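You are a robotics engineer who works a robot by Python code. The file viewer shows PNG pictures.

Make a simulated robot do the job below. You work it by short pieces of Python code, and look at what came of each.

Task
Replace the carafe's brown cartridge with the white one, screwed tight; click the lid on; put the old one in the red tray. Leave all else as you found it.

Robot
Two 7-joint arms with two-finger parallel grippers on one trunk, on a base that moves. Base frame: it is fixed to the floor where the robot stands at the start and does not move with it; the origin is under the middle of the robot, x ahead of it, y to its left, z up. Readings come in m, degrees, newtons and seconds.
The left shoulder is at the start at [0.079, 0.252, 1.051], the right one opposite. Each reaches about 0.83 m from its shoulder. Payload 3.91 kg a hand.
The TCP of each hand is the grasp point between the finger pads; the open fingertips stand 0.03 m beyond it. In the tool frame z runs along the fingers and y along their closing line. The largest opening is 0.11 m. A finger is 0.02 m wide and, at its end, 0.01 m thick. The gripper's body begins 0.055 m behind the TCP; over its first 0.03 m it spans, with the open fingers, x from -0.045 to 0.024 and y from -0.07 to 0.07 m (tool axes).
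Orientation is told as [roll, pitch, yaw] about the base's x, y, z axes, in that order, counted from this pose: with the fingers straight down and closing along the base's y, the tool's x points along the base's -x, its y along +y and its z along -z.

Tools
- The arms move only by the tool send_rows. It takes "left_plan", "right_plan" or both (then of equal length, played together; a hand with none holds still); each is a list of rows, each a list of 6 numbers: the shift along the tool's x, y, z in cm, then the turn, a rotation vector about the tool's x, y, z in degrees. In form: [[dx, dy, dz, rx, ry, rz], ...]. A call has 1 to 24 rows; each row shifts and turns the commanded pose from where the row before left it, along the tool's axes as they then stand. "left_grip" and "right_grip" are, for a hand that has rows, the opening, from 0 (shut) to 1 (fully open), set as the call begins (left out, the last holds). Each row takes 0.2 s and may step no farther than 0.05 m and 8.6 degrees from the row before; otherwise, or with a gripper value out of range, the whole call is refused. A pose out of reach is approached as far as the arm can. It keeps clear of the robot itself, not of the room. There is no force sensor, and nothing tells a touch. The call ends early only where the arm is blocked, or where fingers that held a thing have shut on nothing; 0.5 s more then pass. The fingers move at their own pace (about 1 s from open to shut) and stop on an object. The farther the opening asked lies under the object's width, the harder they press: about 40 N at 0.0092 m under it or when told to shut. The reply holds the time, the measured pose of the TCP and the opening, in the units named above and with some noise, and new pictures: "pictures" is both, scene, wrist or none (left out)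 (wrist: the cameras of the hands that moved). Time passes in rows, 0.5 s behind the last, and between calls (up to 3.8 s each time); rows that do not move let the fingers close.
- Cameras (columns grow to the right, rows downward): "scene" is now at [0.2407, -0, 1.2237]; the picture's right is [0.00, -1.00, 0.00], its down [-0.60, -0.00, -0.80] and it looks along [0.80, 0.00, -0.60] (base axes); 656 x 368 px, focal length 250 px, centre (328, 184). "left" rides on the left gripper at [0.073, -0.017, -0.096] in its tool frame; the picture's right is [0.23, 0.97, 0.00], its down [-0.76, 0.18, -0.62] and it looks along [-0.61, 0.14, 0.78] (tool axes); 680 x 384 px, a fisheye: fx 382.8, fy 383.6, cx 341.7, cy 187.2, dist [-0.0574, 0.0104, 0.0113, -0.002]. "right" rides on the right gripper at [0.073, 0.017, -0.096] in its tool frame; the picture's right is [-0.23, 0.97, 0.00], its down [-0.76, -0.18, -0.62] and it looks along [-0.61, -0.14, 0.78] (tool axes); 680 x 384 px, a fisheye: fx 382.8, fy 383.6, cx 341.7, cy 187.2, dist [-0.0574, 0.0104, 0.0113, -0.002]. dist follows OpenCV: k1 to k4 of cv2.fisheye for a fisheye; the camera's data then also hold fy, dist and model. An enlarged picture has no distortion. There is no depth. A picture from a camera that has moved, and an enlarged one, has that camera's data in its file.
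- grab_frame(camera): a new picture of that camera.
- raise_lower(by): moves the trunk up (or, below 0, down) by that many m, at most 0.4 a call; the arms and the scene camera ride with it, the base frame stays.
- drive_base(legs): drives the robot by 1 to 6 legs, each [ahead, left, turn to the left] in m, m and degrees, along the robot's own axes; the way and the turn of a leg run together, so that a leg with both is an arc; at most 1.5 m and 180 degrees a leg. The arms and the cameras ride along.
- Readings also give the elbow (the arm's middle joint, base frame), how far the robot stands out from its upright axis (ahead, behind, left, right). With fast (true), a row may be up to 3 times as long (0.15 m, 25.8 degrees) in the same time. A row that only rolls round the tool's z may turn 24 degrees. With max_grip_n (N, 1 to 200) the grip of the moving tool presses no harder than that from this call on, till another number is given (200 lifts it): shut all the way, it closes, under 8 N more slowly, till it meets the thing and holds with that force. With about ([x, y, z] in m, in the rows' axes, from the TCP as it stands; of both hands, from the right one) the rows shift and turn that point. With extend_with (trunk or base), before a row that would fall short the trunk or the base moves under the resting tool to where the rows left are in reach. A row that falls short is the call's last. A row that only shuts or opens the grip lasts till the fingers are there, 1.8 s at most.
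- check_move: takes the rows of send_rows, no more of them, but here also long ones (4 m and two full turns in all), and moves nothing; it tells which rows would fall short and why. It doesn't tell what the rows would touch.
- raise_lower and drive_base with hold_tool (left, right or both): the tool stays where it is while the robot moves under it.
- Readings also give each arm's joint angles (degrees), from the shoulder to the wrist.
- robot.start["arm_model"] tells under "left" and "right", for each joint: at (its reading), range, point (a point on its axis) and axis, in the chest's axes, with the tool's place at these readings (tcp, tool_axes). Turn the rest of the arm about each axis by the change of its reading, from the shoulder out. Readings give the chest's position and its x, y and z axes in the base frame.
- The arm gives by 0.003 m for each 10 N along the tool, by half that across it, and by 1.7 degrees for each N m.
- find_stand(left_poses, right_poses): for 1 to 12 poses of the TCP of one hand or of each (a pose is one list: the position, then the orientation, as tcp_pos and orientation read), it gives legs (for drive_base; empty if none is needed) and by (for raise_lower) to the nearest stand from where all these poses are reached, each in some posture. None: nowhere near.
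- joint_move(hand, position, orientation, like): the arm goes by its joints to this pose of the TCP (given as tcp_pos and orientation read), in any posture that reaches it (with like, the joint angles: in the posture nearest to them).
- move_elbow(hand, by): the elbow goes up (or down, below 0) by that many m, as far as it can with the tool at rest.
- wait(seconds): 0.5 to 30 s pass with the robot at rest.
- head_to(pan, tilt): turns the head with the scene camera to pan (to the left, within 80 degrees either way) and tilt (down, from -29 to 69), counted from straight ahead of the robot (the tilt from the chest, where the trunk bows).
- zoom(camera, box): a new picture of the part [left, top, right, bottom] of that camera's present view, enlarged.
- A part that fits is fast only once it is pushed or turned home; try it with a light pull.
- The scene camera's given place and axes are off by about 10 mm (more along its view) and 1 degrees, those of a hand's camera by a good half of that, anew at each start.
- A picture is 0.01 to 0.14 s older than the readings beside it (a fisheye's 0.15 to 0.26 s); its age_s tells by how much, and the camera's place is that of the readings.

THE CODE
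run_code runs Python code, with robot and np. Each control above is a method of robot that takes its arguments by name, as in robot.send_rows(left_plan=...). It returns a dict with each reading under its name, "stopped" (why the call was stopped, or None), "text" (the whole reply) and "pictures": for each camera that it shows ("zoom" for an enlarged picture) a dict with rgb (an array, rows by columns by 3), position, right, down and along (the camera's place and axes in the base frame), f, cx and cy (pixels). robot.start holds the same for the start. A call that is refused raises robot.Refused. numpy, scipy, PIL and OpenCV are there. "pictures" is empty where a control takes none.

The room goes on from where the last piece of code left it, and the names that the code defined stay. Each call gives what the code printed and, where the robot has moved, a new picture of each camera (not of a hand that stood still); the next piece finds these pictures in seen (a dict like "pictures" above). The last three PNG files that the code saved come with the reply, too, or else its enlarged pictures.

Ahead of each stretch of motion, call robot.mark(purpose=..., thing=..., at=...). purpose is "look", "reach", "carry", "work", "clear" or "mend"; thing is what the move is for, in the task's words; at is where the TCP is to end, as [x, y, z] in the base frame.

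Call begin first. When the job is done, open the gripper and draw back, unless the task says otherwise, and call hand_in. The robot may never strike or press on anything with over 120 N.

Request:
begin()

```text
The code runs in /workdir/runs/start0.
t: 0.0
left_tcp_pos: [0.559, 0.2256, 1.0625]
left_orientation: [0.0, 0.1, -0.1]
left_grip_width: 0.1101
left_joint angles: [134.5, 35.0, -72.3, 82.5, -83.0, 115.2, -129.5]
left_elbow: [0.3603, 0.4207, 1.1194]
right_tcp_pos: [0.329, -0.1592, 1.0527]
right_orientation: [0.0, 0.0, 0.1]
right_grip_width: 0.1099
right_joint angles: [128.7, 36.5, -55.1, 129.6, -59.7, 115.2, -78.5]
right_elbow: [0.3582, -0.4306, 1.1001]
trunk travel left (down, up): [-0.313, 0.201]
robot x, y, heading: [0.0005, -0.0027, 0.1]
stands out: [0.611, 0.314, 0.496, 0.507]
chest position: [0.0627, -0.0001, 1.0615]
chest axes: [[0.8396, 0.0, -0.5432], [0.0, 1.0, 0.0], [0.5432, 0.0, 0.8396]]
head pan, tilt: [0.0, 37.0]
at 0 s; pictures: scene, right, left
```

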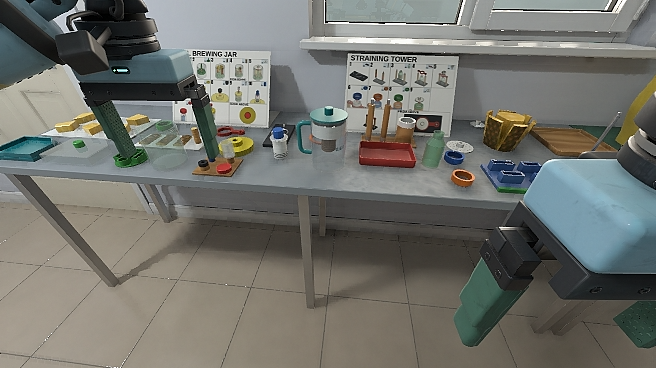

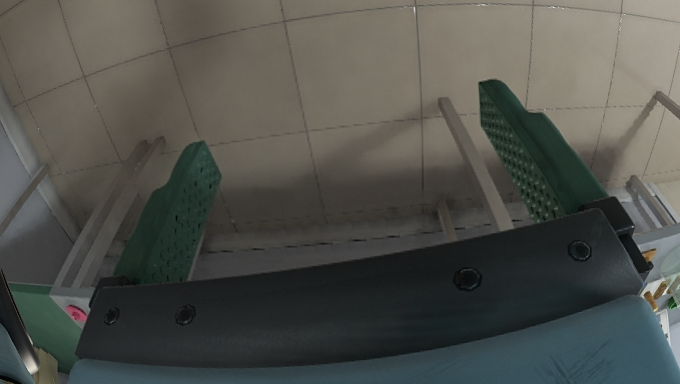

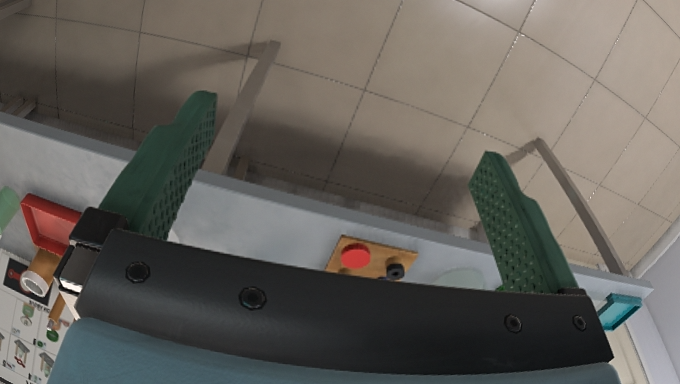

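```python
from PIL import Image
import json
print(robot.start.keys())
print(robot.start['arm_model'])
s=robot.start['pictures']['scene']
print({k:v for k,v in s.items() if k!='rgb'})
def sv(p,name):
    Image.fromarray(p['rgb']).save(name)
r=robot.zoom(camera='scene',box=[250,90,430,190]); z1=r['pictures']['zoom']; sv(z1,'a.png')
print({k:v for k,v in z1.items() if k!='rgb'}, z1['rgb'].shape)
r=robot.zoom(camera='scene',box=[260,100,370,170]); z2=r['pictures']['zoom']; sv(z2,'b.png')
r=robot.zoom(camera='scene',box=[340,45,470,145]); z3=r['pictures']['zoom']; sv(z3,'c.png')
```

```text
dict_keys(['stopped', 'text', 't', 'left_tcp_pos', 'left_orientation', 'left_grip_width', 'left_joint angles', 'left_elbow', 'right_tcp_pos', 'right_orientation', 'right_grip_width', 'right_joint angles', 'right_elbow', 'trunk travel left (down, up)', 'robot x, y, heading', 'stands out', 'chest position', 'chest axes', 'head pan, tilt', 'pictures', 'arm_model'])
{'left': {'at': [134.46, 35.01, -72.35, 82.48, -83.03, 115.16, -129.46], 'range': [[-66.0, 170.0], [-23.0, 147.0], [-147.0, 147.0], [2.0, 144.0], [-164.0, 164.0], [-115.0, 115.0], [-172.0, 172.0]], 'point': [[0.02, 0.182, 0.0], [0.02, 0.252, 0.0], [0.0784, 0.3093, 0.0573], [0.2199, 0.4195, 0.2089], [0.2614, 0.371, 0.2894], [0.3142, 0.225, 0.4292], [0.3441, 0.225, 0.383]], 'axis': [[0.0, -1.0, 0.0], [-0.7004, 0.0, 0.7138], [-0.5846, -0.5737, -0.5737], [0.7916, -0.2484, -0.5583], [-0.2528, 0.6987, -0.6693], [0.6482, 0.6358, 0.419], [-0.5427, -0.0003, 0.84]], 'slides': [False, False, False, False, False, False, False], 'tcp': [0.4173, 0.225, 0.2696], 'tool_axes': [[-0.84, -0.0005, -0.5427], [-0.0005, 1.0, 0.0], [0.5427, 0.0003, -0.84]]}, 'right': {'at': [128.71, 36.51, -55.08, 129.57, -59.7, 115.16, -78.53], 'range': [[-66.0, 170.0],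 [-23.0, 147.0], [-147.0, 147.0], [2.0, 144.0], [-164.0, 164.0], [-115.0, 115.0], [-172.0, 172.0]], 'point': [[0.02, -0.182, 0.0], [0.02, -0.252, 0.0], [0.0826, -0.3114, 0.0502], [0.2294, -0.4302, 0.1898], [0.2068, -0.3442, 0.2413], [0.127, -0.1589, 0.2955], [0.1568, -0.1589, 0.2493]], 'axis': [[0.0, -1.0, 0.0], [0.6254, 0.0, -0.7803], [0.6272, -0.595, 0.5027], [-0.7786, -0.4601, 0.4268], [-0.3821, 0.887, 0.2592], [-0.8227, -0.1987, -0.5327], [0.5435, 0.0001, -0.8394]], 'slides': [False, False, False, False, False, False, False], 'tcp': [0.2302, -0.1589, 0.136], 'tool_axes': [[-0.8394, 0.0002, -0.5435], [0.0001, 1.0, 0.0002], [0.5435, 0.0001, -0.8394]]}}
{'position': array([ 0.2407, -0.    ,  1.2237]), 'right': array([ 1.e-04, -1.e+00,  0.e+00]), 'down': array([-6.023e-01, -1.000e-04, -7.983e-01]), 'along': array([ 7.983e-01,  1.000e-04, -6.023e-01]), 'f': 250.3, 'cx': 328.0, 'cy': 184.0, 'age_s': 0.041}
{'position': array([ 0.2407, -0.    ,  1.2237]), 'right': array([ 1.e-04, -1.e+00,  0.e+00]), 'down': array([-6.023e-01, -1.000e-04, -7.983e-01]), 'along': array([ 7.983e-01,  1.000e-04, -6.023e-01]), 'f': 912.3, 'cx': 284.3, 'cy': 344.4, 'age_s': 0.041} (368, 656, 3)
at 0 s; pictures: a.png, b.png, c.png
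```

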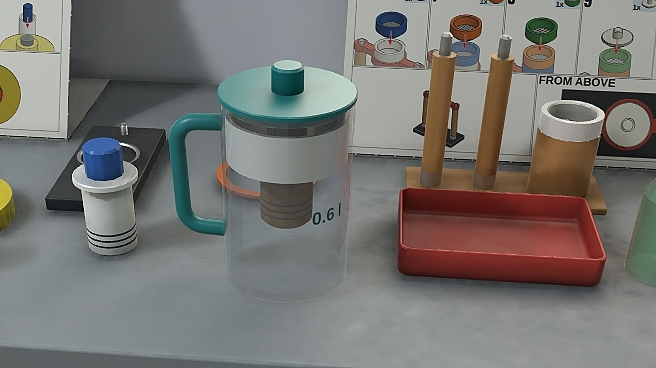

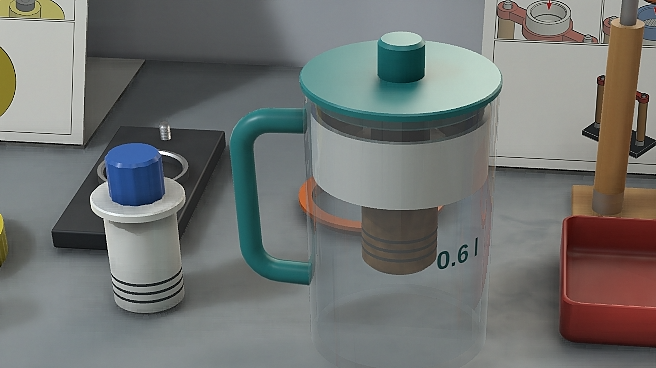

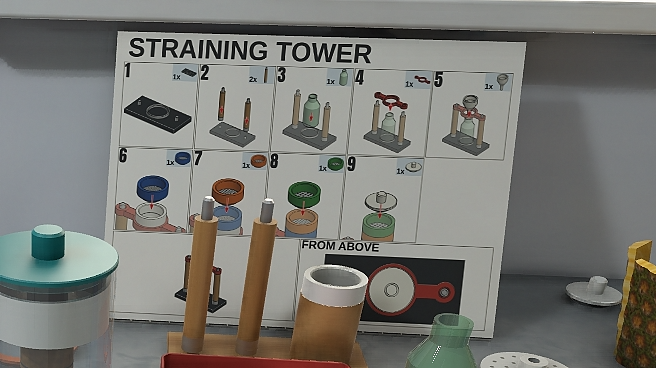

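```python
A={}
for n,b in dict(top=[274,95,384,157],bot=[274,130,384,192],cart=[225,112,335,174],tray=[335,120,445,182]).items():
    A[n]=robot.zoom(camera='scene',box=b)['pictures']['zoom']
def big(p,name,k=2,box=None):
    im=Image.fromarray(p['rgb'])
    if box: im=im.crop(box)
    im.resize((im.width*k,im.height*k),Image.LANCZOS).save(name)
big(A['top'],'a.png');big(A['bot'],'b.png');big(A['cart'],'c.png')
def ray(p,u,v):
    d=np.array(p['along'])+np.array(p['right'])*(u-p['cx'])/p['f']+np.array(p['down'])*(v-p['cy'])/p.get('fy',p['f'])
    return np.array(p['position']),d/np.linalg.norm(d)
def onz(p,u,v,z):
    o,d=ray(p,u,v); return o+d*(z-o[2])/d[2]
print(onz(s,310,307,0),onz(s,114,286,0))
for z in (0.72,0.75,0.78): print(z,onz(s,305,188,z),onz(s,328,166,z),onz(s,280,156,z))
print(robot.start['pictures']['left'].keys())
```

```text
[0.85872632 0.08854179 0.        ] [0.96990843 1.12794971 0.        ]
0.72 [0.88657595 0.07533348 0.72      ] [1.01869148e+00 9.90881928e-05 7.20000000e-01] [1.0906684  0.18840341 0.72      ]
0.75 [0.84810806 0.07084668 0.75      ] [9.72354883e-01 9.31865732e-05 7.50000000e-01] [1.04004491 0.17718224 0.75      ]
0.78 [0.80964016 0.06635987 0.78      ] [9.26018285e-01 8.72849536e-05 7.80000000e-01] [0.98942142 0.16596108 0.78      ]
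dict_keys(['position', 'right', 'down', 'along', 'f', 'cx', 'cy', 'fy', 'dist', 'model', 'age_s', 'rgb'])
at 0 s; pictures: a.png, b.png, c.png
```

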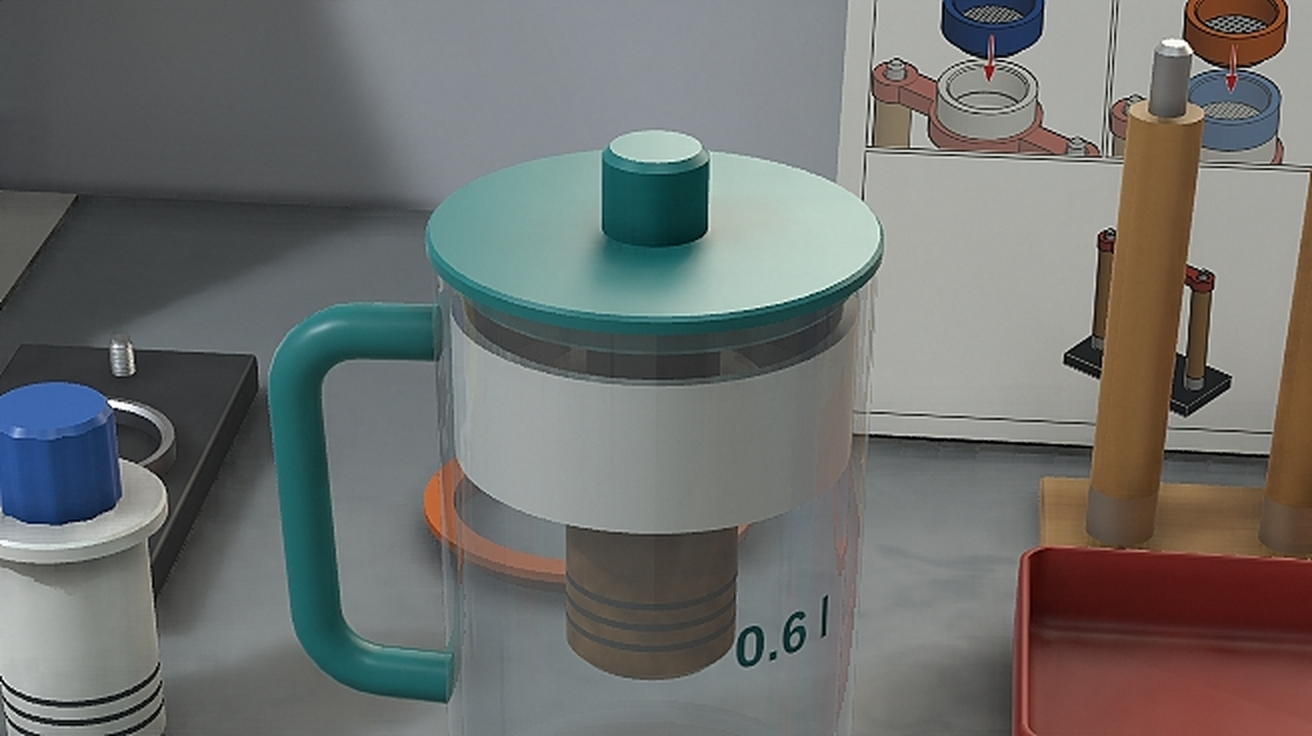

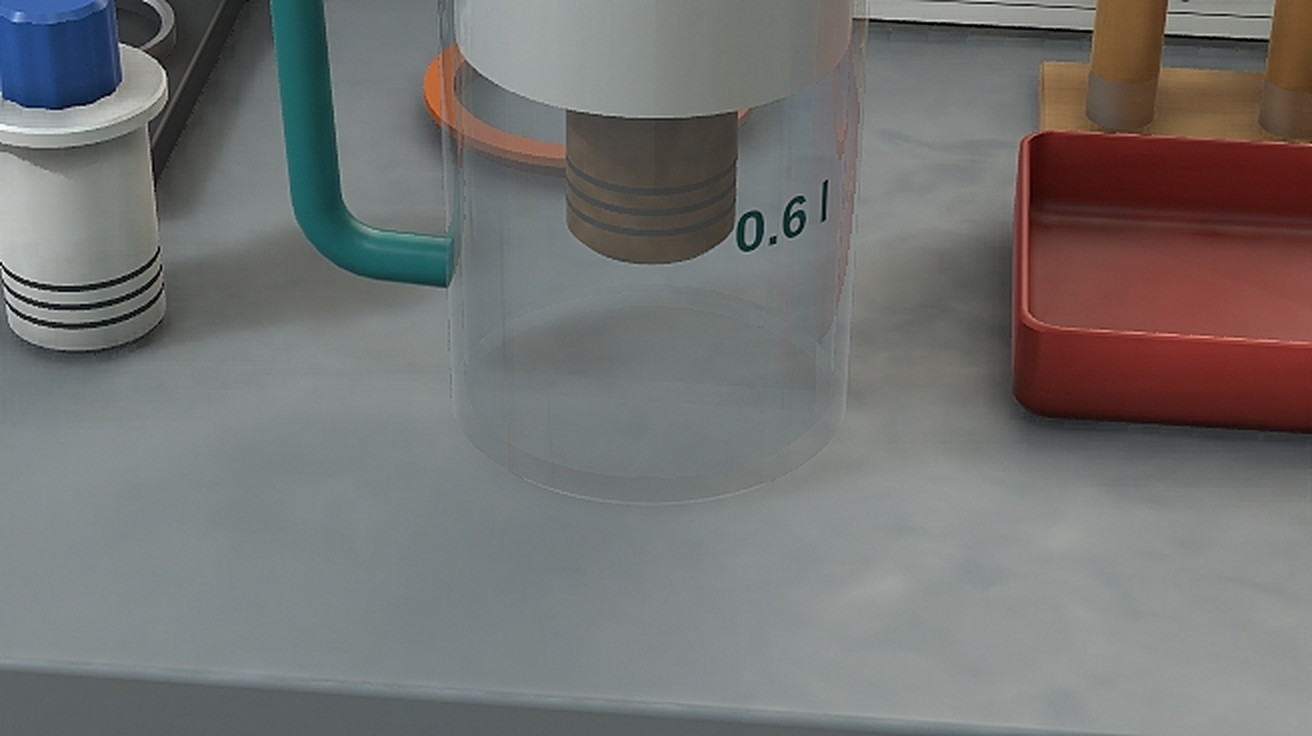

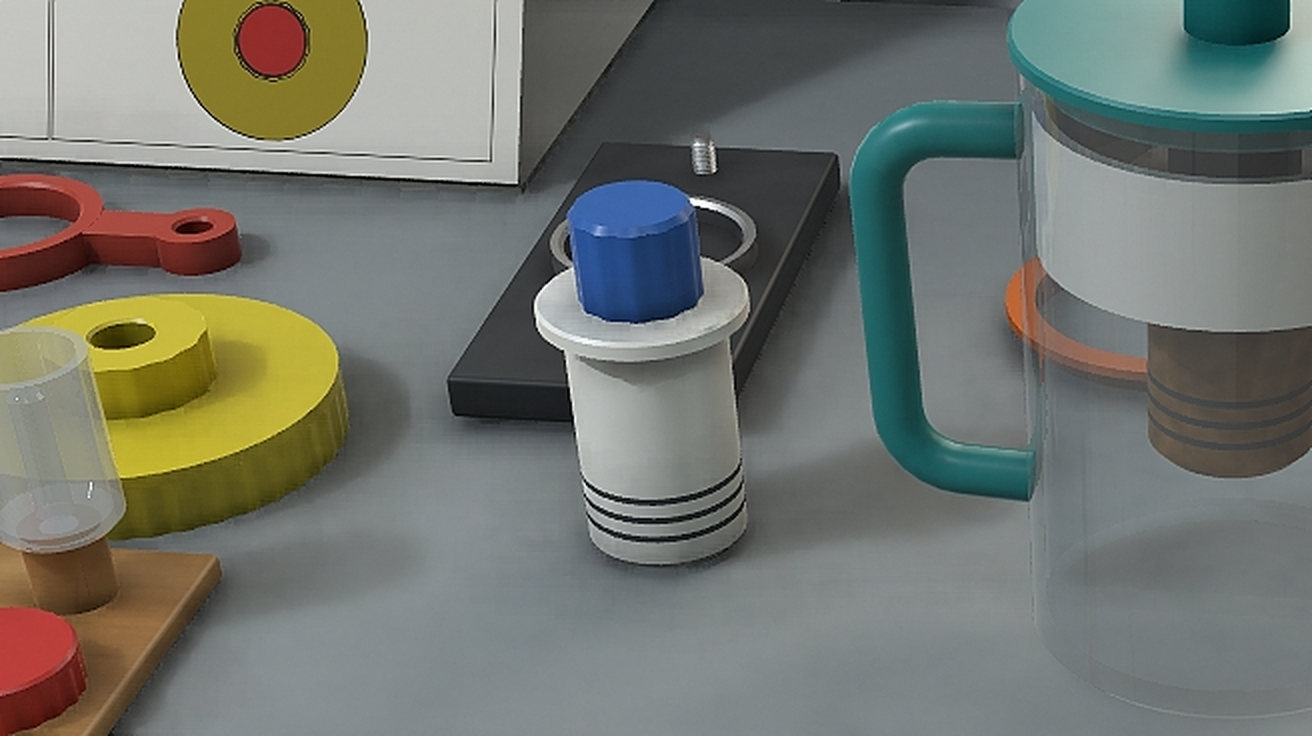

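```python
import cv2
from scipy.spatial.transform import Rotation as Rot, Slerp
from scipy.optimize import least_squares
R0=np.diag([-1.,1,-1])
def o2R(o): return Rot.from_euler('xyz',o,degrees=True).as_matrix()@R0
def R2o(R): return Rot.from_matrix(R@R0.T).as_euler('xyz',degrees=True)
def ray(p,u,v):
    if p.get('dist') is not None:
        K=np.array([[p['f'],0,p['cx']],[0,p['fy'],p['cy']],[0,0,1.]])
        x,y=cv2.fisheye.undistortPoints(np.array([[[u,v]]],float),K,np.array(p['dist'],float))[0,0]
    else: x,y=(u-p['cx'])/p['f'],(v-p['cy'])/p['f']
    d=np.array(p['along'])+np.array(p['right'])*x+np.array(p['down'])*y
    return np.array(p['position']),d/np.linalg.norm(d)
def proj(p,X):
    X=np.atleast_2d(X)-p['position']; c=np.stack([X@p['right'],X@p['down'],X@p['along']],1)
    n=c[:,:2]/c[:,2:]
    if p.get('dist') is not None:
        K=np.array([[p['f'],0,p['cx']],[0,p['fy'],p['cy']],[0,0,1.]])
        return cv2.fisheye.distortPoints(n[None].copy(),K,np.array(p['dist'],float))[0]
    return n*p['f']+[p['cx'],p['cy']]
def tri(rs):
    M=np.zeros((3,3));b=np.zeros(3)
    for o,d in rs:
        P=np.eye(3)-np.outer(d,d);M+=P;b+=P@o
    X=np.linalg.solve(M,b)
    return X,[round(float(np.linalg.norm(np.cross(X-o,d))),4) for o,d in rs]
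L0=robot.start['pictures']['left']
print(tri([ray(s,224.5,166.5),ray(L0,355,257)]), tri([ray(s,192,172.5),ray(L0,419,252)]),tri([ray(s,231.5,175),ray(L0,341,236)]))
AM=robot.start['arm_model']
def fk(h,q,cp,cR,full=False):
    m=AM[h];R=np.eye(3);t=np.zeros(3);pts=[]
    for i in range(7):
        a=np.array(m['axis'][i]);a=a/np.linalg.norm(a);p=np.array(m['point'][i])
        pts.append(cp+cR@(R@p+t))
        Ri=Rot.from_rotvec(a*np.radians(q[i]-m['at'][i])).as_matrix()
        t=R@(p-Ri@p)+t;R=R@Ri
    P=cp+cR@(R@np.array(m['tcp'])+t);Rt=cR@R@np.array(m['tool_axes']).T
    return (P,Rt,pts) if full else (P,Rt)
st=robot.start
def chest(st): return np.array(st['chest position']),np.array(st['chest axes']).T
np.set_printoptions(precision=4,suppress=True,linewidth=150)
for h in('left','right'): print(fk(h,st[h+'_joint angles'],*chest(st),True))
print(robot.find_stand(left_poses=[[0.99,0.10,0.87,0,-70,-30]],right_poses=[[0.99,0,0.97,0,0,0],[0.99,0,1.06,0,0,0],[1.04,0.18,0.85,0,0,90],[1.04,0.18,1.05,0,0,90],[1.0,-0.2,0.86,0,0,0]]))
```

```text
(array([0.87249016, 0.31453596, 0.80931246]), [0.0039, 0.0039]) (array([0.84150301, 0.39856455, 0.81017759]), [0.0029, 0.0029]) (array([0.85106579, 0.29009178, 0.79362773]), [0.0033, 0.0033])
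(array([0.5593, 0.2247, 1.0618]), array([[-1.0001,  0.0011, -0.0002],
       [ 0.001 ,  1.    , -0.    ],
       [ 0.0002, -0.    , -1.0001]]), [array([0.0795, 0.1819, 1.0506]), array([0.0795, 0.2519, 1.0506]), array([0.1596, 0.3092, 1.0671]), array([0.3608, 0.4194, 1.1177]), array([0.4393, 0.3708, 1.1628]), array([0.5593, 0.2248, 1.2518]), array([0.5594, 0.2248, 1.1967])])
(array([ 0.3298, -0.1591,  1.0505]), array([[-1.    ,  0.0002,  0.0004],
       [ 0.0002,  1.    , -0.0011],
       [-0.0004, -0.0011, -1.    ]]), [array([ 0.0795, -0.1821,  1.0506]), array([ 0.0795, -0.2521,  1.0506]), array([ 0.1593, -0.3115,  1.0588]), array([ 0.3584, -0.4302,  1.0962]), array([ 0.3674, -0.3442,  1.1517]), array([ 0.3298, -0.1589,  1.2404]), array([ 0.3297, -0.159 ,  1.1854])])
{'stopped': None, 'text': 'legs: [[0.525, 0.225, 0.0]]\nby: 0.0', 'legs': [[0.525, 0.225, 0.0]], 'by': 0.0, 'pictures': {}}
at 0 s; pictures: scene
```

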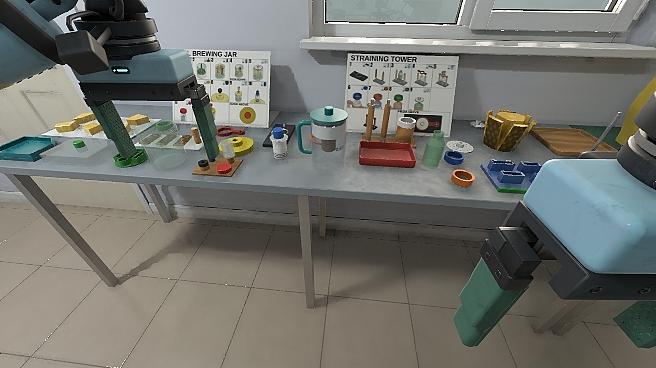

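```python
for z in (0.76,0.78):
    print(z,'carafe front',onz(A['bot'],325,252,z),'sides',onz(A['bot'],226,200,z),onz(A['bot'],423,200,z),'cart',onz(A['cart'],333,263,z),'edge',onz(A['bot'],0,331,z),onz(A['bot'],600,366,z),'tray',onz(s,359,165,z),onz(s,415,168,z))
def ik(h,P,R,cp,cR,q0,w=1e-4):
    rg=np.array(AM[h]['range'])
    q0=np.clip(q0,rg[:,0]+1e-3,rg[:,1]-1e-3)
    def f(q):
        p,r=fk(h,q,cp,cR)
        return np.r_[p-P,0.3*Rot.from_matrix(r@R.T).as_rotvec(),w*np.radians(q-q0)]
    so=least_squares(f,q0,bounds=(rg[:,0],rg[:,1]),x_scale=50,max_nfev=60)
    return so.x,np.linalg.norm(so.fun[:6])
cp0,cR0=chest(st)
for dx,dy,dz in [(0.45,0.10,0),(0.45,0.10,0.1)]:
    cp=cp0+[dx,dy,dz];print('stand',dx,dy,dz)
    for n,P,o in [('lid',[0.96,0,0.97],[0,0,0]),('lidup',[0.96,0,1.06],[0,0,0]),('cart',[1.0,0.17,0.86],[0,0,90]),('cartup',[1.0,0.17,1.05],[0,0,90]),('tray',[0.98,-0.2,0.87],[0,0,0]),('liddown',[0.86,-0.2,0.82],[0,0,0])]:
        q,e=ik('right',np.array(P),o2R(o),cp,cR0,np.array(st['right_joint angles']));print(n,q.round(0),round(e,4))
```

```text
0.76 carafe front [ 0.9181 -0.0015  0.76  ] sides [0.9714 0.0559 0.76  ] [ 0.9715 -0.0585  0.76  ] cart [1.021  0.1701 0.76  ] edge [0.8463 0.1654 0.76  ] [ 0.8177 -0.1383  0.76  ] tray [ 0.9632 -0.1059  0.76  ] [ 0.9446 -0.2923  0.76  ]
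0.78 carafe front [ 0.8889 -0.0014  0.78  ] sides [0.9399 0.0535 0.78  ] [ 0.9399 -0.056   0.78  ] cart [0.9874 0.1627 0.78  ] edge [0.8202 0.1583 0.78  ] [ 0.7928 -0.1323  0.78  ] tray [ 0.932  -0.1014  0.78  ] [ 0.9142 -0.2797  0.78  ]
stand 0.45 0.1 0
lid [ 122.   25.  -70.   97.  -88.  109. -108.] 0.0
lidup [ 137.   24.  -75.   89.  -76.  110. -110.] 0.0
cart [ 132.    2. -102.   89.  -90.   77. -172.] 0.0928
cartup [ 129.   -1.  -66.   83.  -90.  112. -172.] 0.1098
tray [ 110.   53.  -71.  101.  -96.  100. -133.] 0.0
liddown [ 101.   67.  -73.  128.  -98.   92. -121.] 0.0
stand 0.45 0.1 0.1
lid [ 114.   27.  -77.  100.  -97.  100. -108.] 0.0
lidup [ 121.   25.  -70.   98.  -89.  109. -108.] 0.0
cart [ 132.   -3. -120.   86.  -90.   59. -172.] 0.0853
cartup [ 130.    3.  -85.   88.  -90.   94. -172.] 0.1005
tray [  99.   52.  -73.   99. -105.   90. -135.] 0.0
liddown [  91.   65.  -79.  122. -111.   82. -122.] 0.0
at 0 s; pictures: none, as the robot has not moved
```

```python
robot.mark(purpose='reach',thing='carafe',at=[0.78,-0.05,1.05])
st=robot.drive_base(legs=[[0.45,0.11,0]])
print(st['text'])
```

```text
t: 3.1
left_tcp_pos: [1.0087, 0.3351, 1.0613]
left_orientation: [0.0, 0.1, -0.2]
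left_grip_width: 0.1101
left_joint angles: [134.5, 35.0, -72.3, 82.5, -83.0, 115.2, -129.5]
left_elbow: [0.8119, 0.532, 1.1201]
right_tcp_pos: [0.7787, -0.0477, 1.0515]
right_orientation: [0.0, 0.0, 0.0]
right_grip_width: 0.1099
right_joint angles: [128.7, 36.5, -55.1, 129.6, -59.7, 115.2, -78.5]
right_elbow: [0.8043, -0.3191, 1.0973]
trunk travel left (down, up): [-0.313, 0.201]
robot x, y, heading: [0.448, 0.1103, -0.3]
stands out: [0.612, 0.313, 0.496, 0.506]
chest position: [0.5116, 0.1112, 1.0614]
chest axes: [[0.8395, -0.0014, -0.5434], [0.0016, 1.0, -0.0001], [0.5434, -0.0008, 0.8395]]
head pan, tilt: [0.0, 37.0]
at 3 s; pictures: scene, right, left
```

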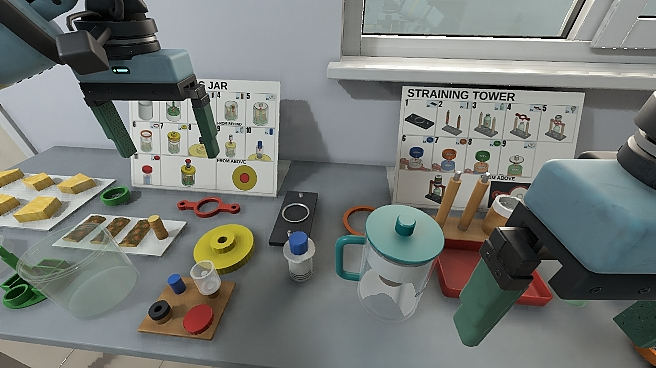

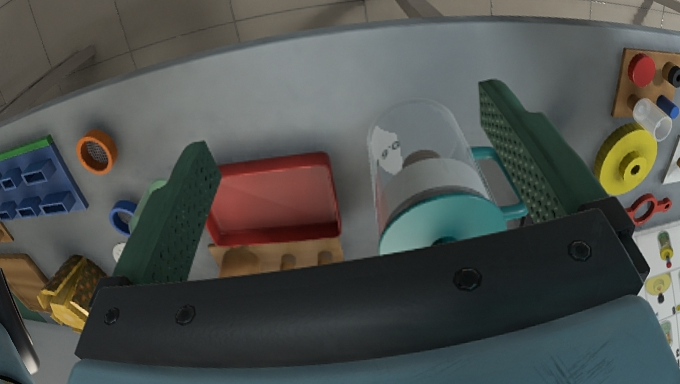

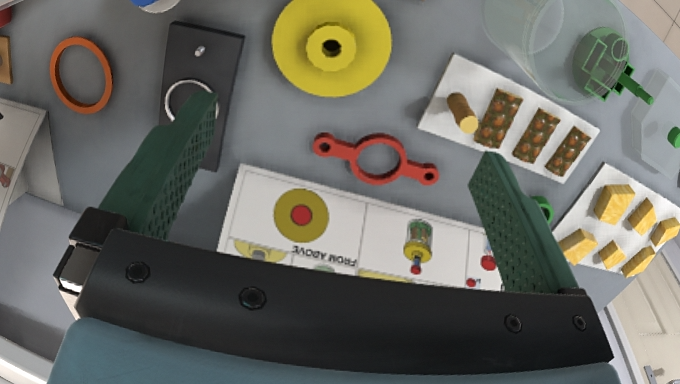

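```python
S1=dict(seen)
B={}
for n,b in dict(top=[345,198,465,268],car=[280,195,510,325],cart=[245,225,365,290]).items():
    B[n]=robot.zoom(camera='scene',box=b)['pictures']['zoom']
big(B['top'],'a.png');big(B['car'],'b.png');big(B['cart'],'c.png')
```

```text
at 3 s; pictures: a.png, b.png, c.png
```

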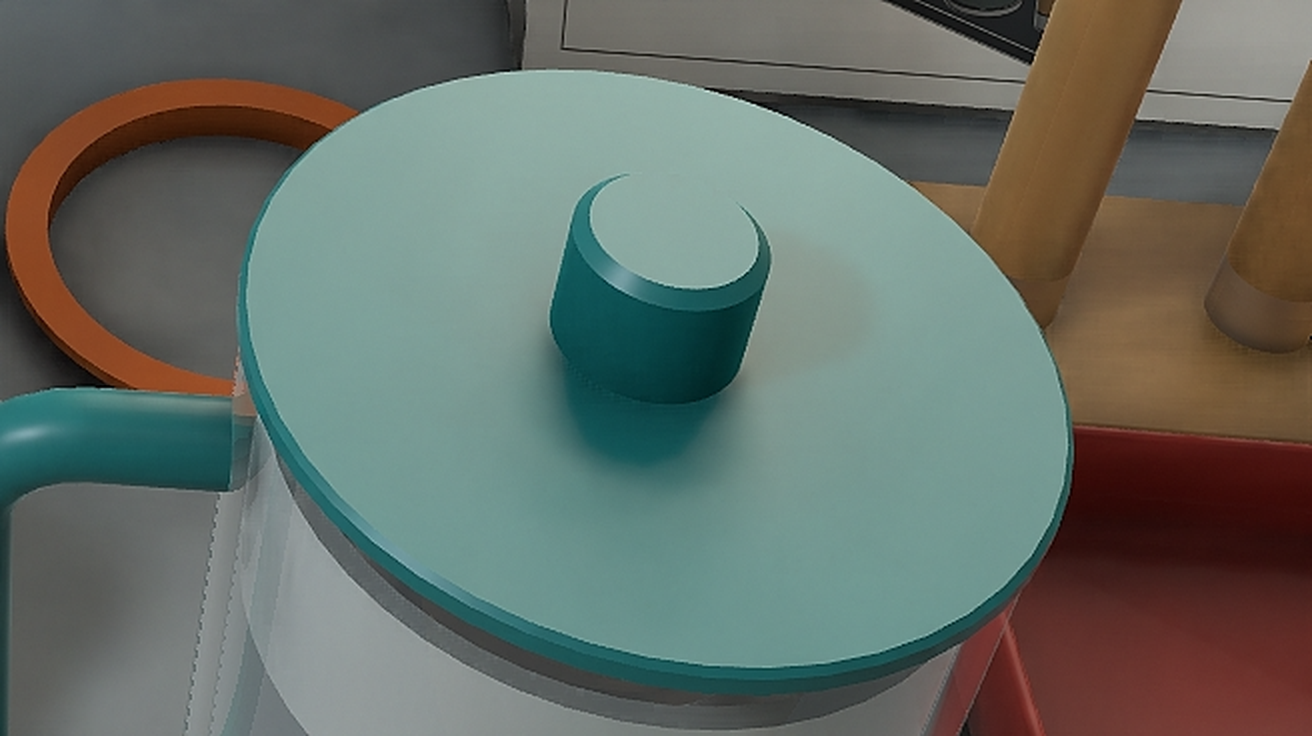

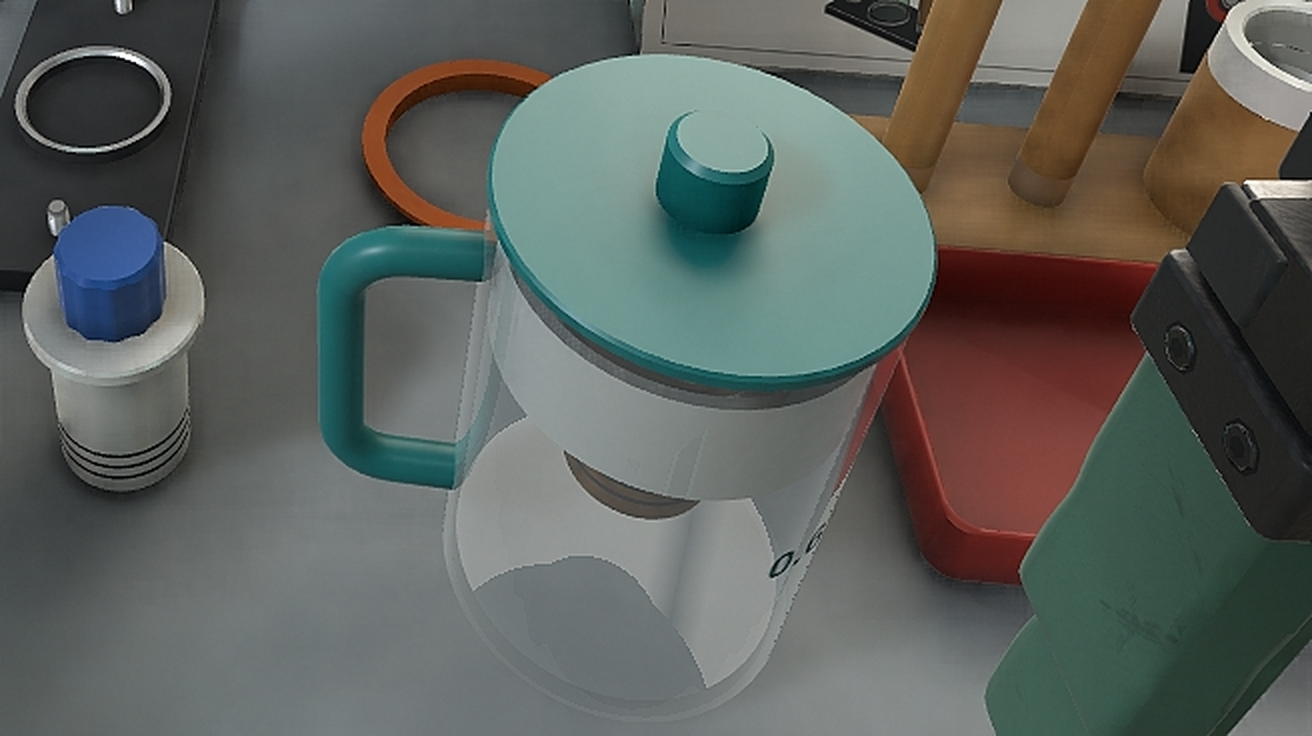

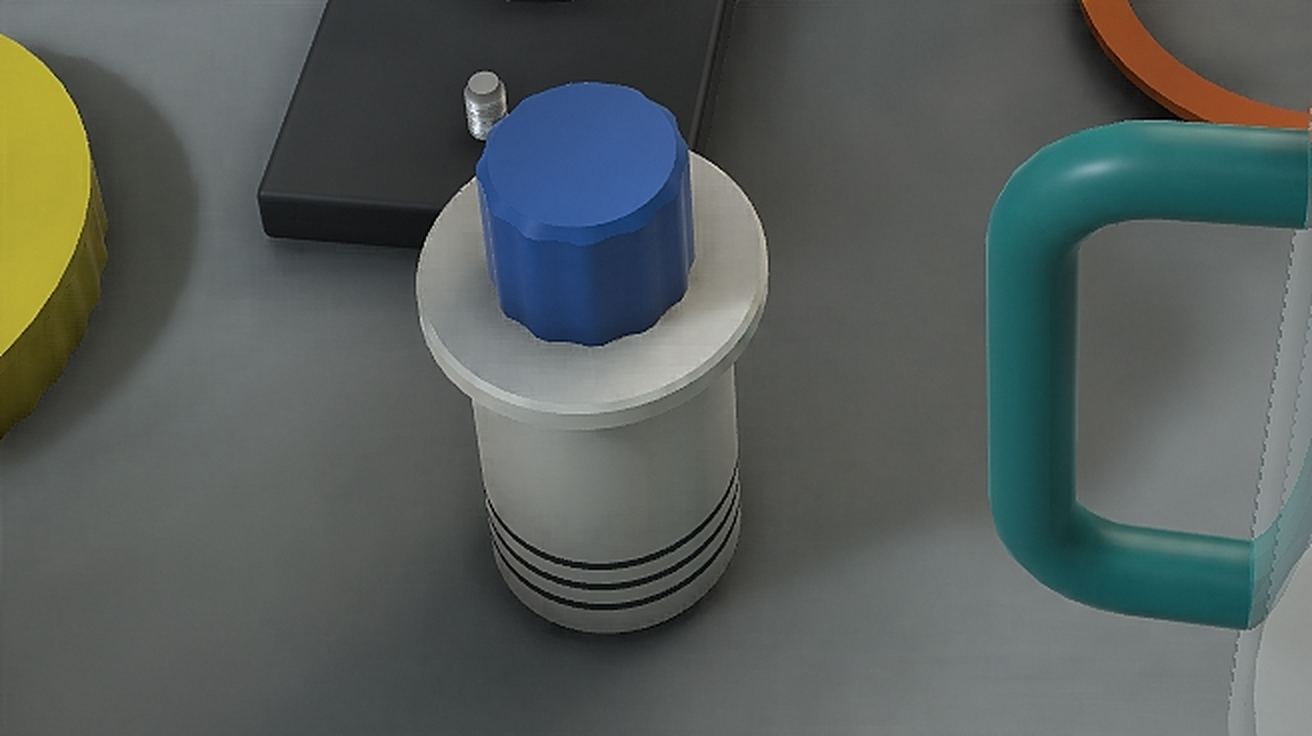

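```python
def r2(p,u,v): return ray(p,u/2,v/2)
print('knob top',tri([r2(A['top'],655,147),r2(B['top'],674,229)]))
print('cart top',tri([r2(A['cart'],632,203),r2(B['cart'],583,156)]))
print('handle up',tri([r2(A['top'],436,333),r2(B['car'],485,256)]))
print('handle lo',tri([r2(A['top'],449,677),r2(B['car'],455,466)]))
print('plate corner',tri([r2(A['cart'],452,415),r2(B['cart'],265,235)]))
print('ring',tri([r2(A['cart'],654,238),r2(B['car'],93,99)]))
C={}
C['r1']=robot.zoom(camera='right',box=[290,85,590,255])['pictures']['zoom']
C['l1']=robot.zoom(camera='left',box=[30,0,330,180])['pictures']['zoom']
B['wide']=robot.zoom(camera='scene',box=[120,180,420,350])['pictures']['zoom']
big(C['r1'],'a.png');big(C['l1'],'b.png');big(B['wide'],'c.png')
print({k:v for k,v in C['r1'].items() if k!='rgb'})
```

```text
knob top (array([ 0.9457, -0.0024,  0.9668]), [0.0002, 0.0002])
cart top (array([0.986 , 0.1615, 0.8813]), [0.0013, 0.0013])
handle up (array([0.9502, 0.0528, 0.9174]), [0.0001, 0.0001])
handle lo (array([0.9485, 0.0536, 0.8189]), [0.0004, 0.0004])
plate corner (array([1.0514, 0.2393, 0.7814]), [0.0012, 0.0012])
ring (array([1.1375, 0.1883, 0.7994]), [0.0013, 0.0013])
{'position': array([ 0.7072, -0.0316,  1.1474]), 'right': array([0.2291, 0.9735, 0.0011]), 'down': array([ 0.7608, -0.1798,  0.6235]), 'along': array([ 0.6072, -0.142 , -0.7818]), 'f': 715.6, 'cx': 99.9, 'cy': 381.6, 'age_s': 0.182}
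at 3 s; pictures: a.png, b.png, c.png
```

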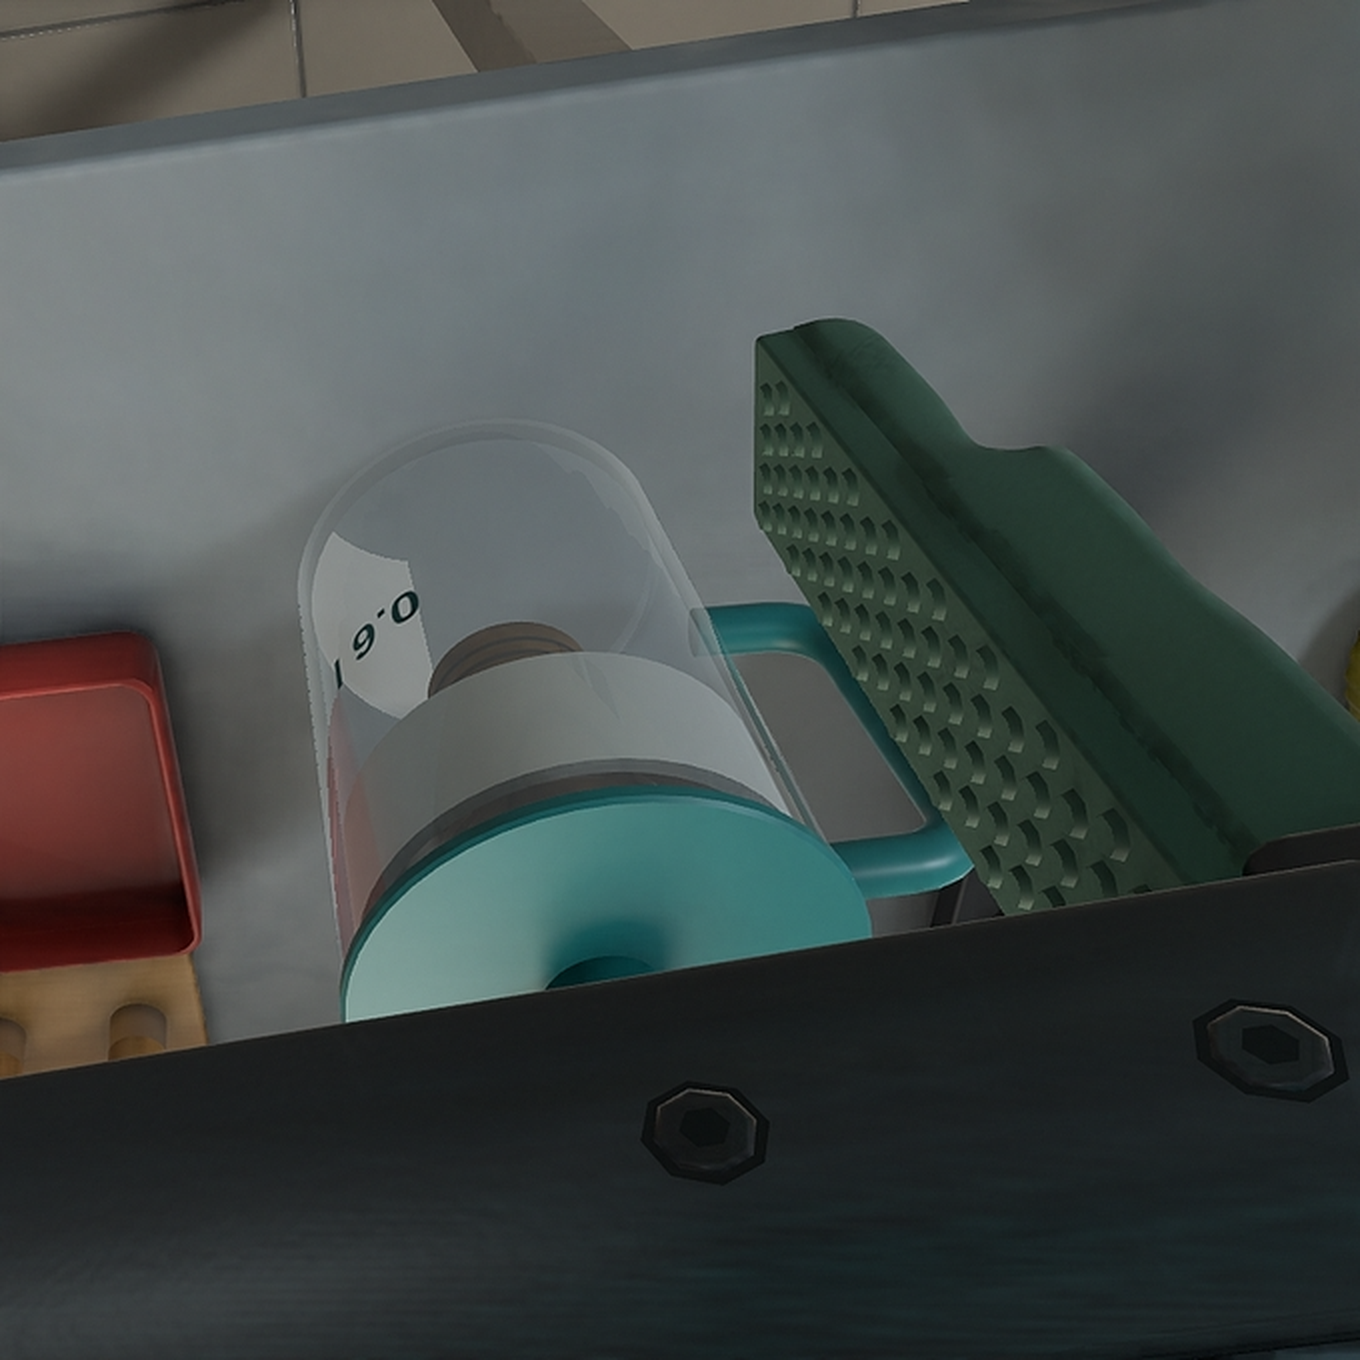

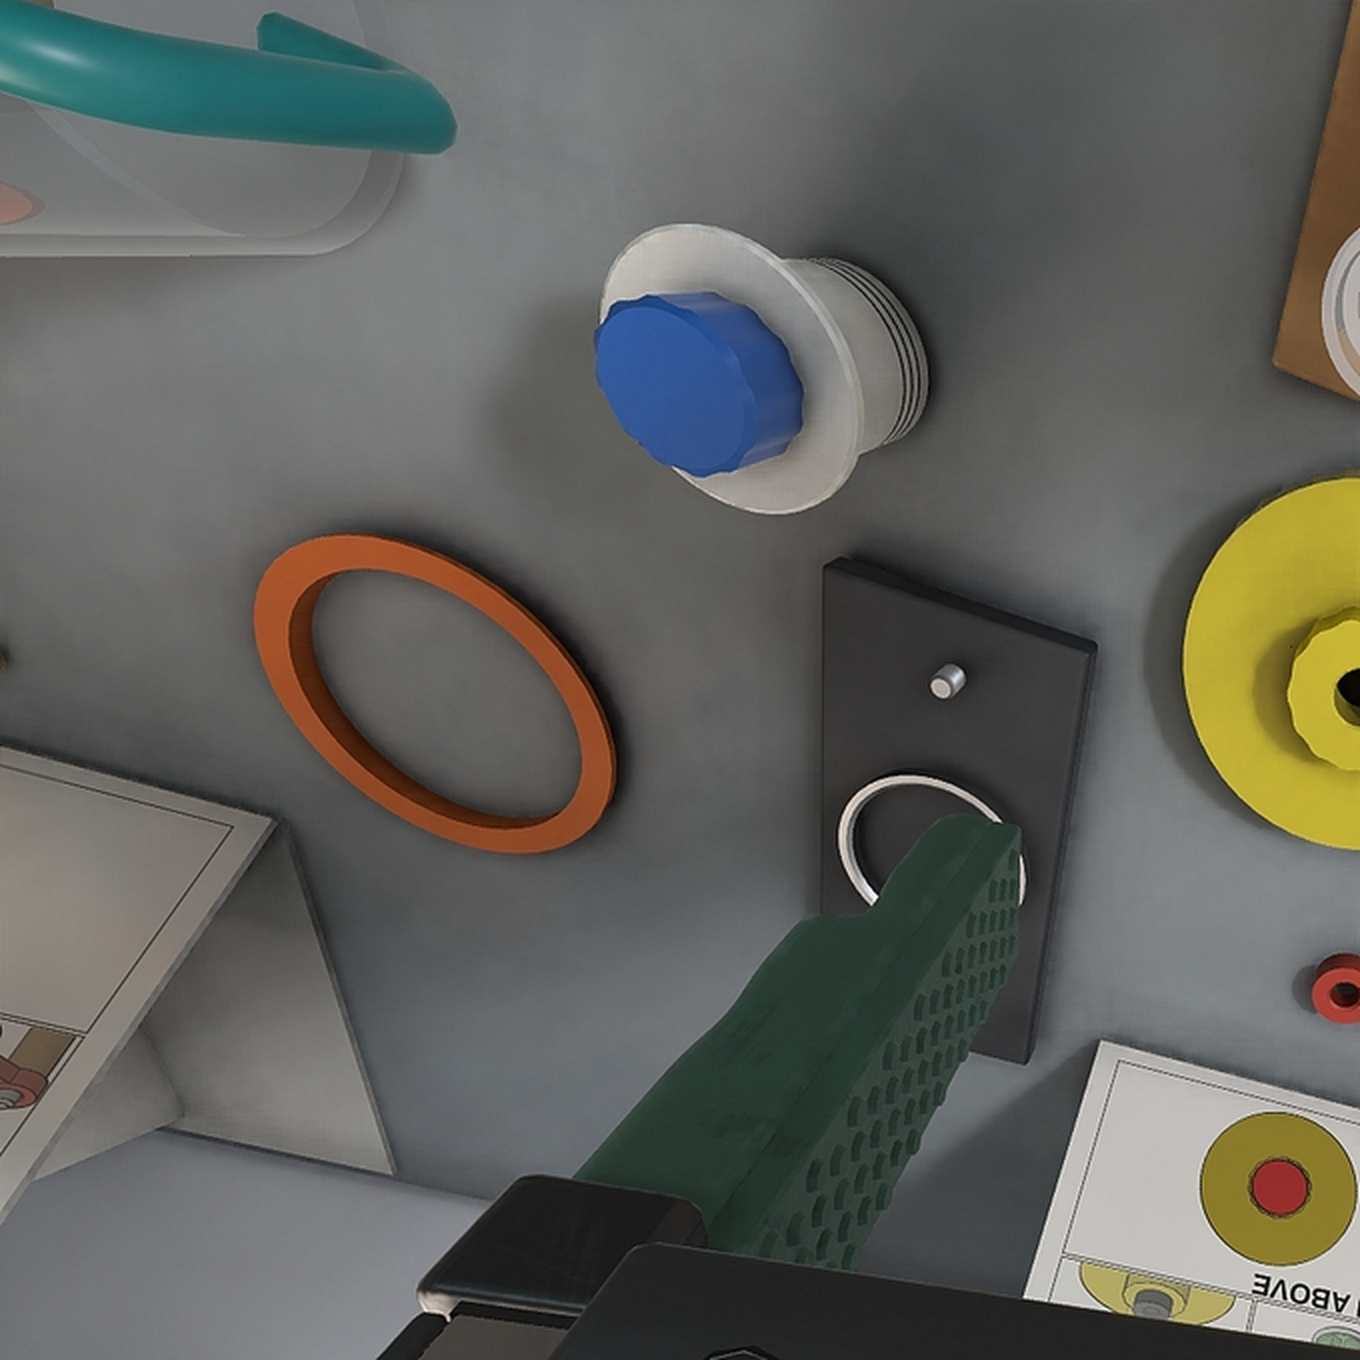

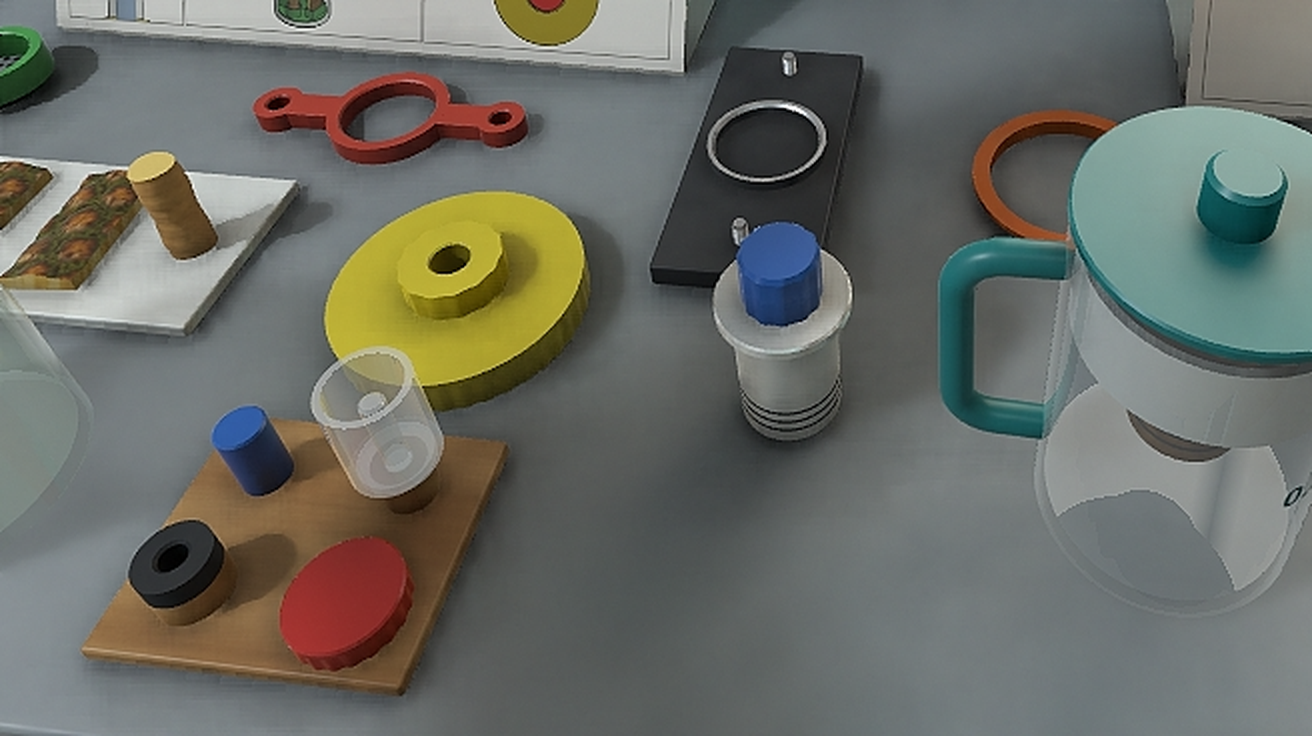

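```python
C['rf']=robot.zoom(camera='right',box=[160,40,530,240])['pictures']['zoom']
C['lf']=robot.zoom(camera='left',box=[160,40,530,240])['pictures']['zoom']
B['rf']=robot.zoom(camera='scene',box=[425,295,535,357])['pictures']['zoom']
B['lf']=robot.zoom(camera='scene',box=[112,110,232,175])['pictures']['zoom']
big(C['rf'],'a.png');big(C['lf'],'b.png')
Image.fromarray(np.vstack([B['rf']['rgb'],B['lf']['rgb']])).resize((1312,1472),Image.LANCZOS).save('c.png')
for i in range(4):
    r=robot.grab_frame(camera='right');print(r['pictures']['right']['position'],r['pictures']['right']['along'],r.get('right_tcp_pos'))
print(r['text'])
print([B[k]['position'] for k in B])
for h,k in(('right','rf'),('left','lf')):
    T=np.array([[a,b,0.03] for b in(-0.055,0.055) for a in (0.01,-0.01)])@o2R(st[h+'_orientation']).T+st[h+'_tcp_pos']
    print(h,2*proj(C[k],T),2*proj(B[k],T))
```

```text
[ 0.7072 -0.0316  1.1474] [ 0.6072 -0.142  -0.7818] None
[ 0.7072 -0.0316  1.1474] [ 0.6072 -0.142  -0.7818] None
[ 0.7072 -0.0316  1.1474] [ 0.6072 -0.142  -0.7818] None
[ 0.7072 -0.0316  1.1474] [ 0.6072 -0.142  -0.7818] None
taken
[array([0.6905, 0.1109, 1.2237]), array([0.6905, 0.1109, 1.2237]), array([0.6905, 0.1109, 1.2237]), array([0.6905, 0.1109, 1.2237]), array([0.6905, 0.1109, 1.2237]), array([0.6905, 0.1109, 1.2237])]
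right [[ 213.5673  704.8731]
 [ 282.7833  831.4387]
 [1138.6512  505.489 ]
 [1136.5634  662.9431]] [[2289.8024  519.6744]
 [2015.5779  194.7422]
 [ 519.245   522.5856]
 [ 385.92    197.2073]]
left [[ 197.6662  522.7787]
 [ 199.0592  677.2135]
 [1112.5326  718.607 ]
 [1044.2061  842.9905]] [[1076.6836  580.661 ]
 [1131.3787  503.7066]
 [ 244.9009  579.7759]
 [ 334.7742  502.8944]]
at 3 s; pictures: a.png, b.png, c.png
```

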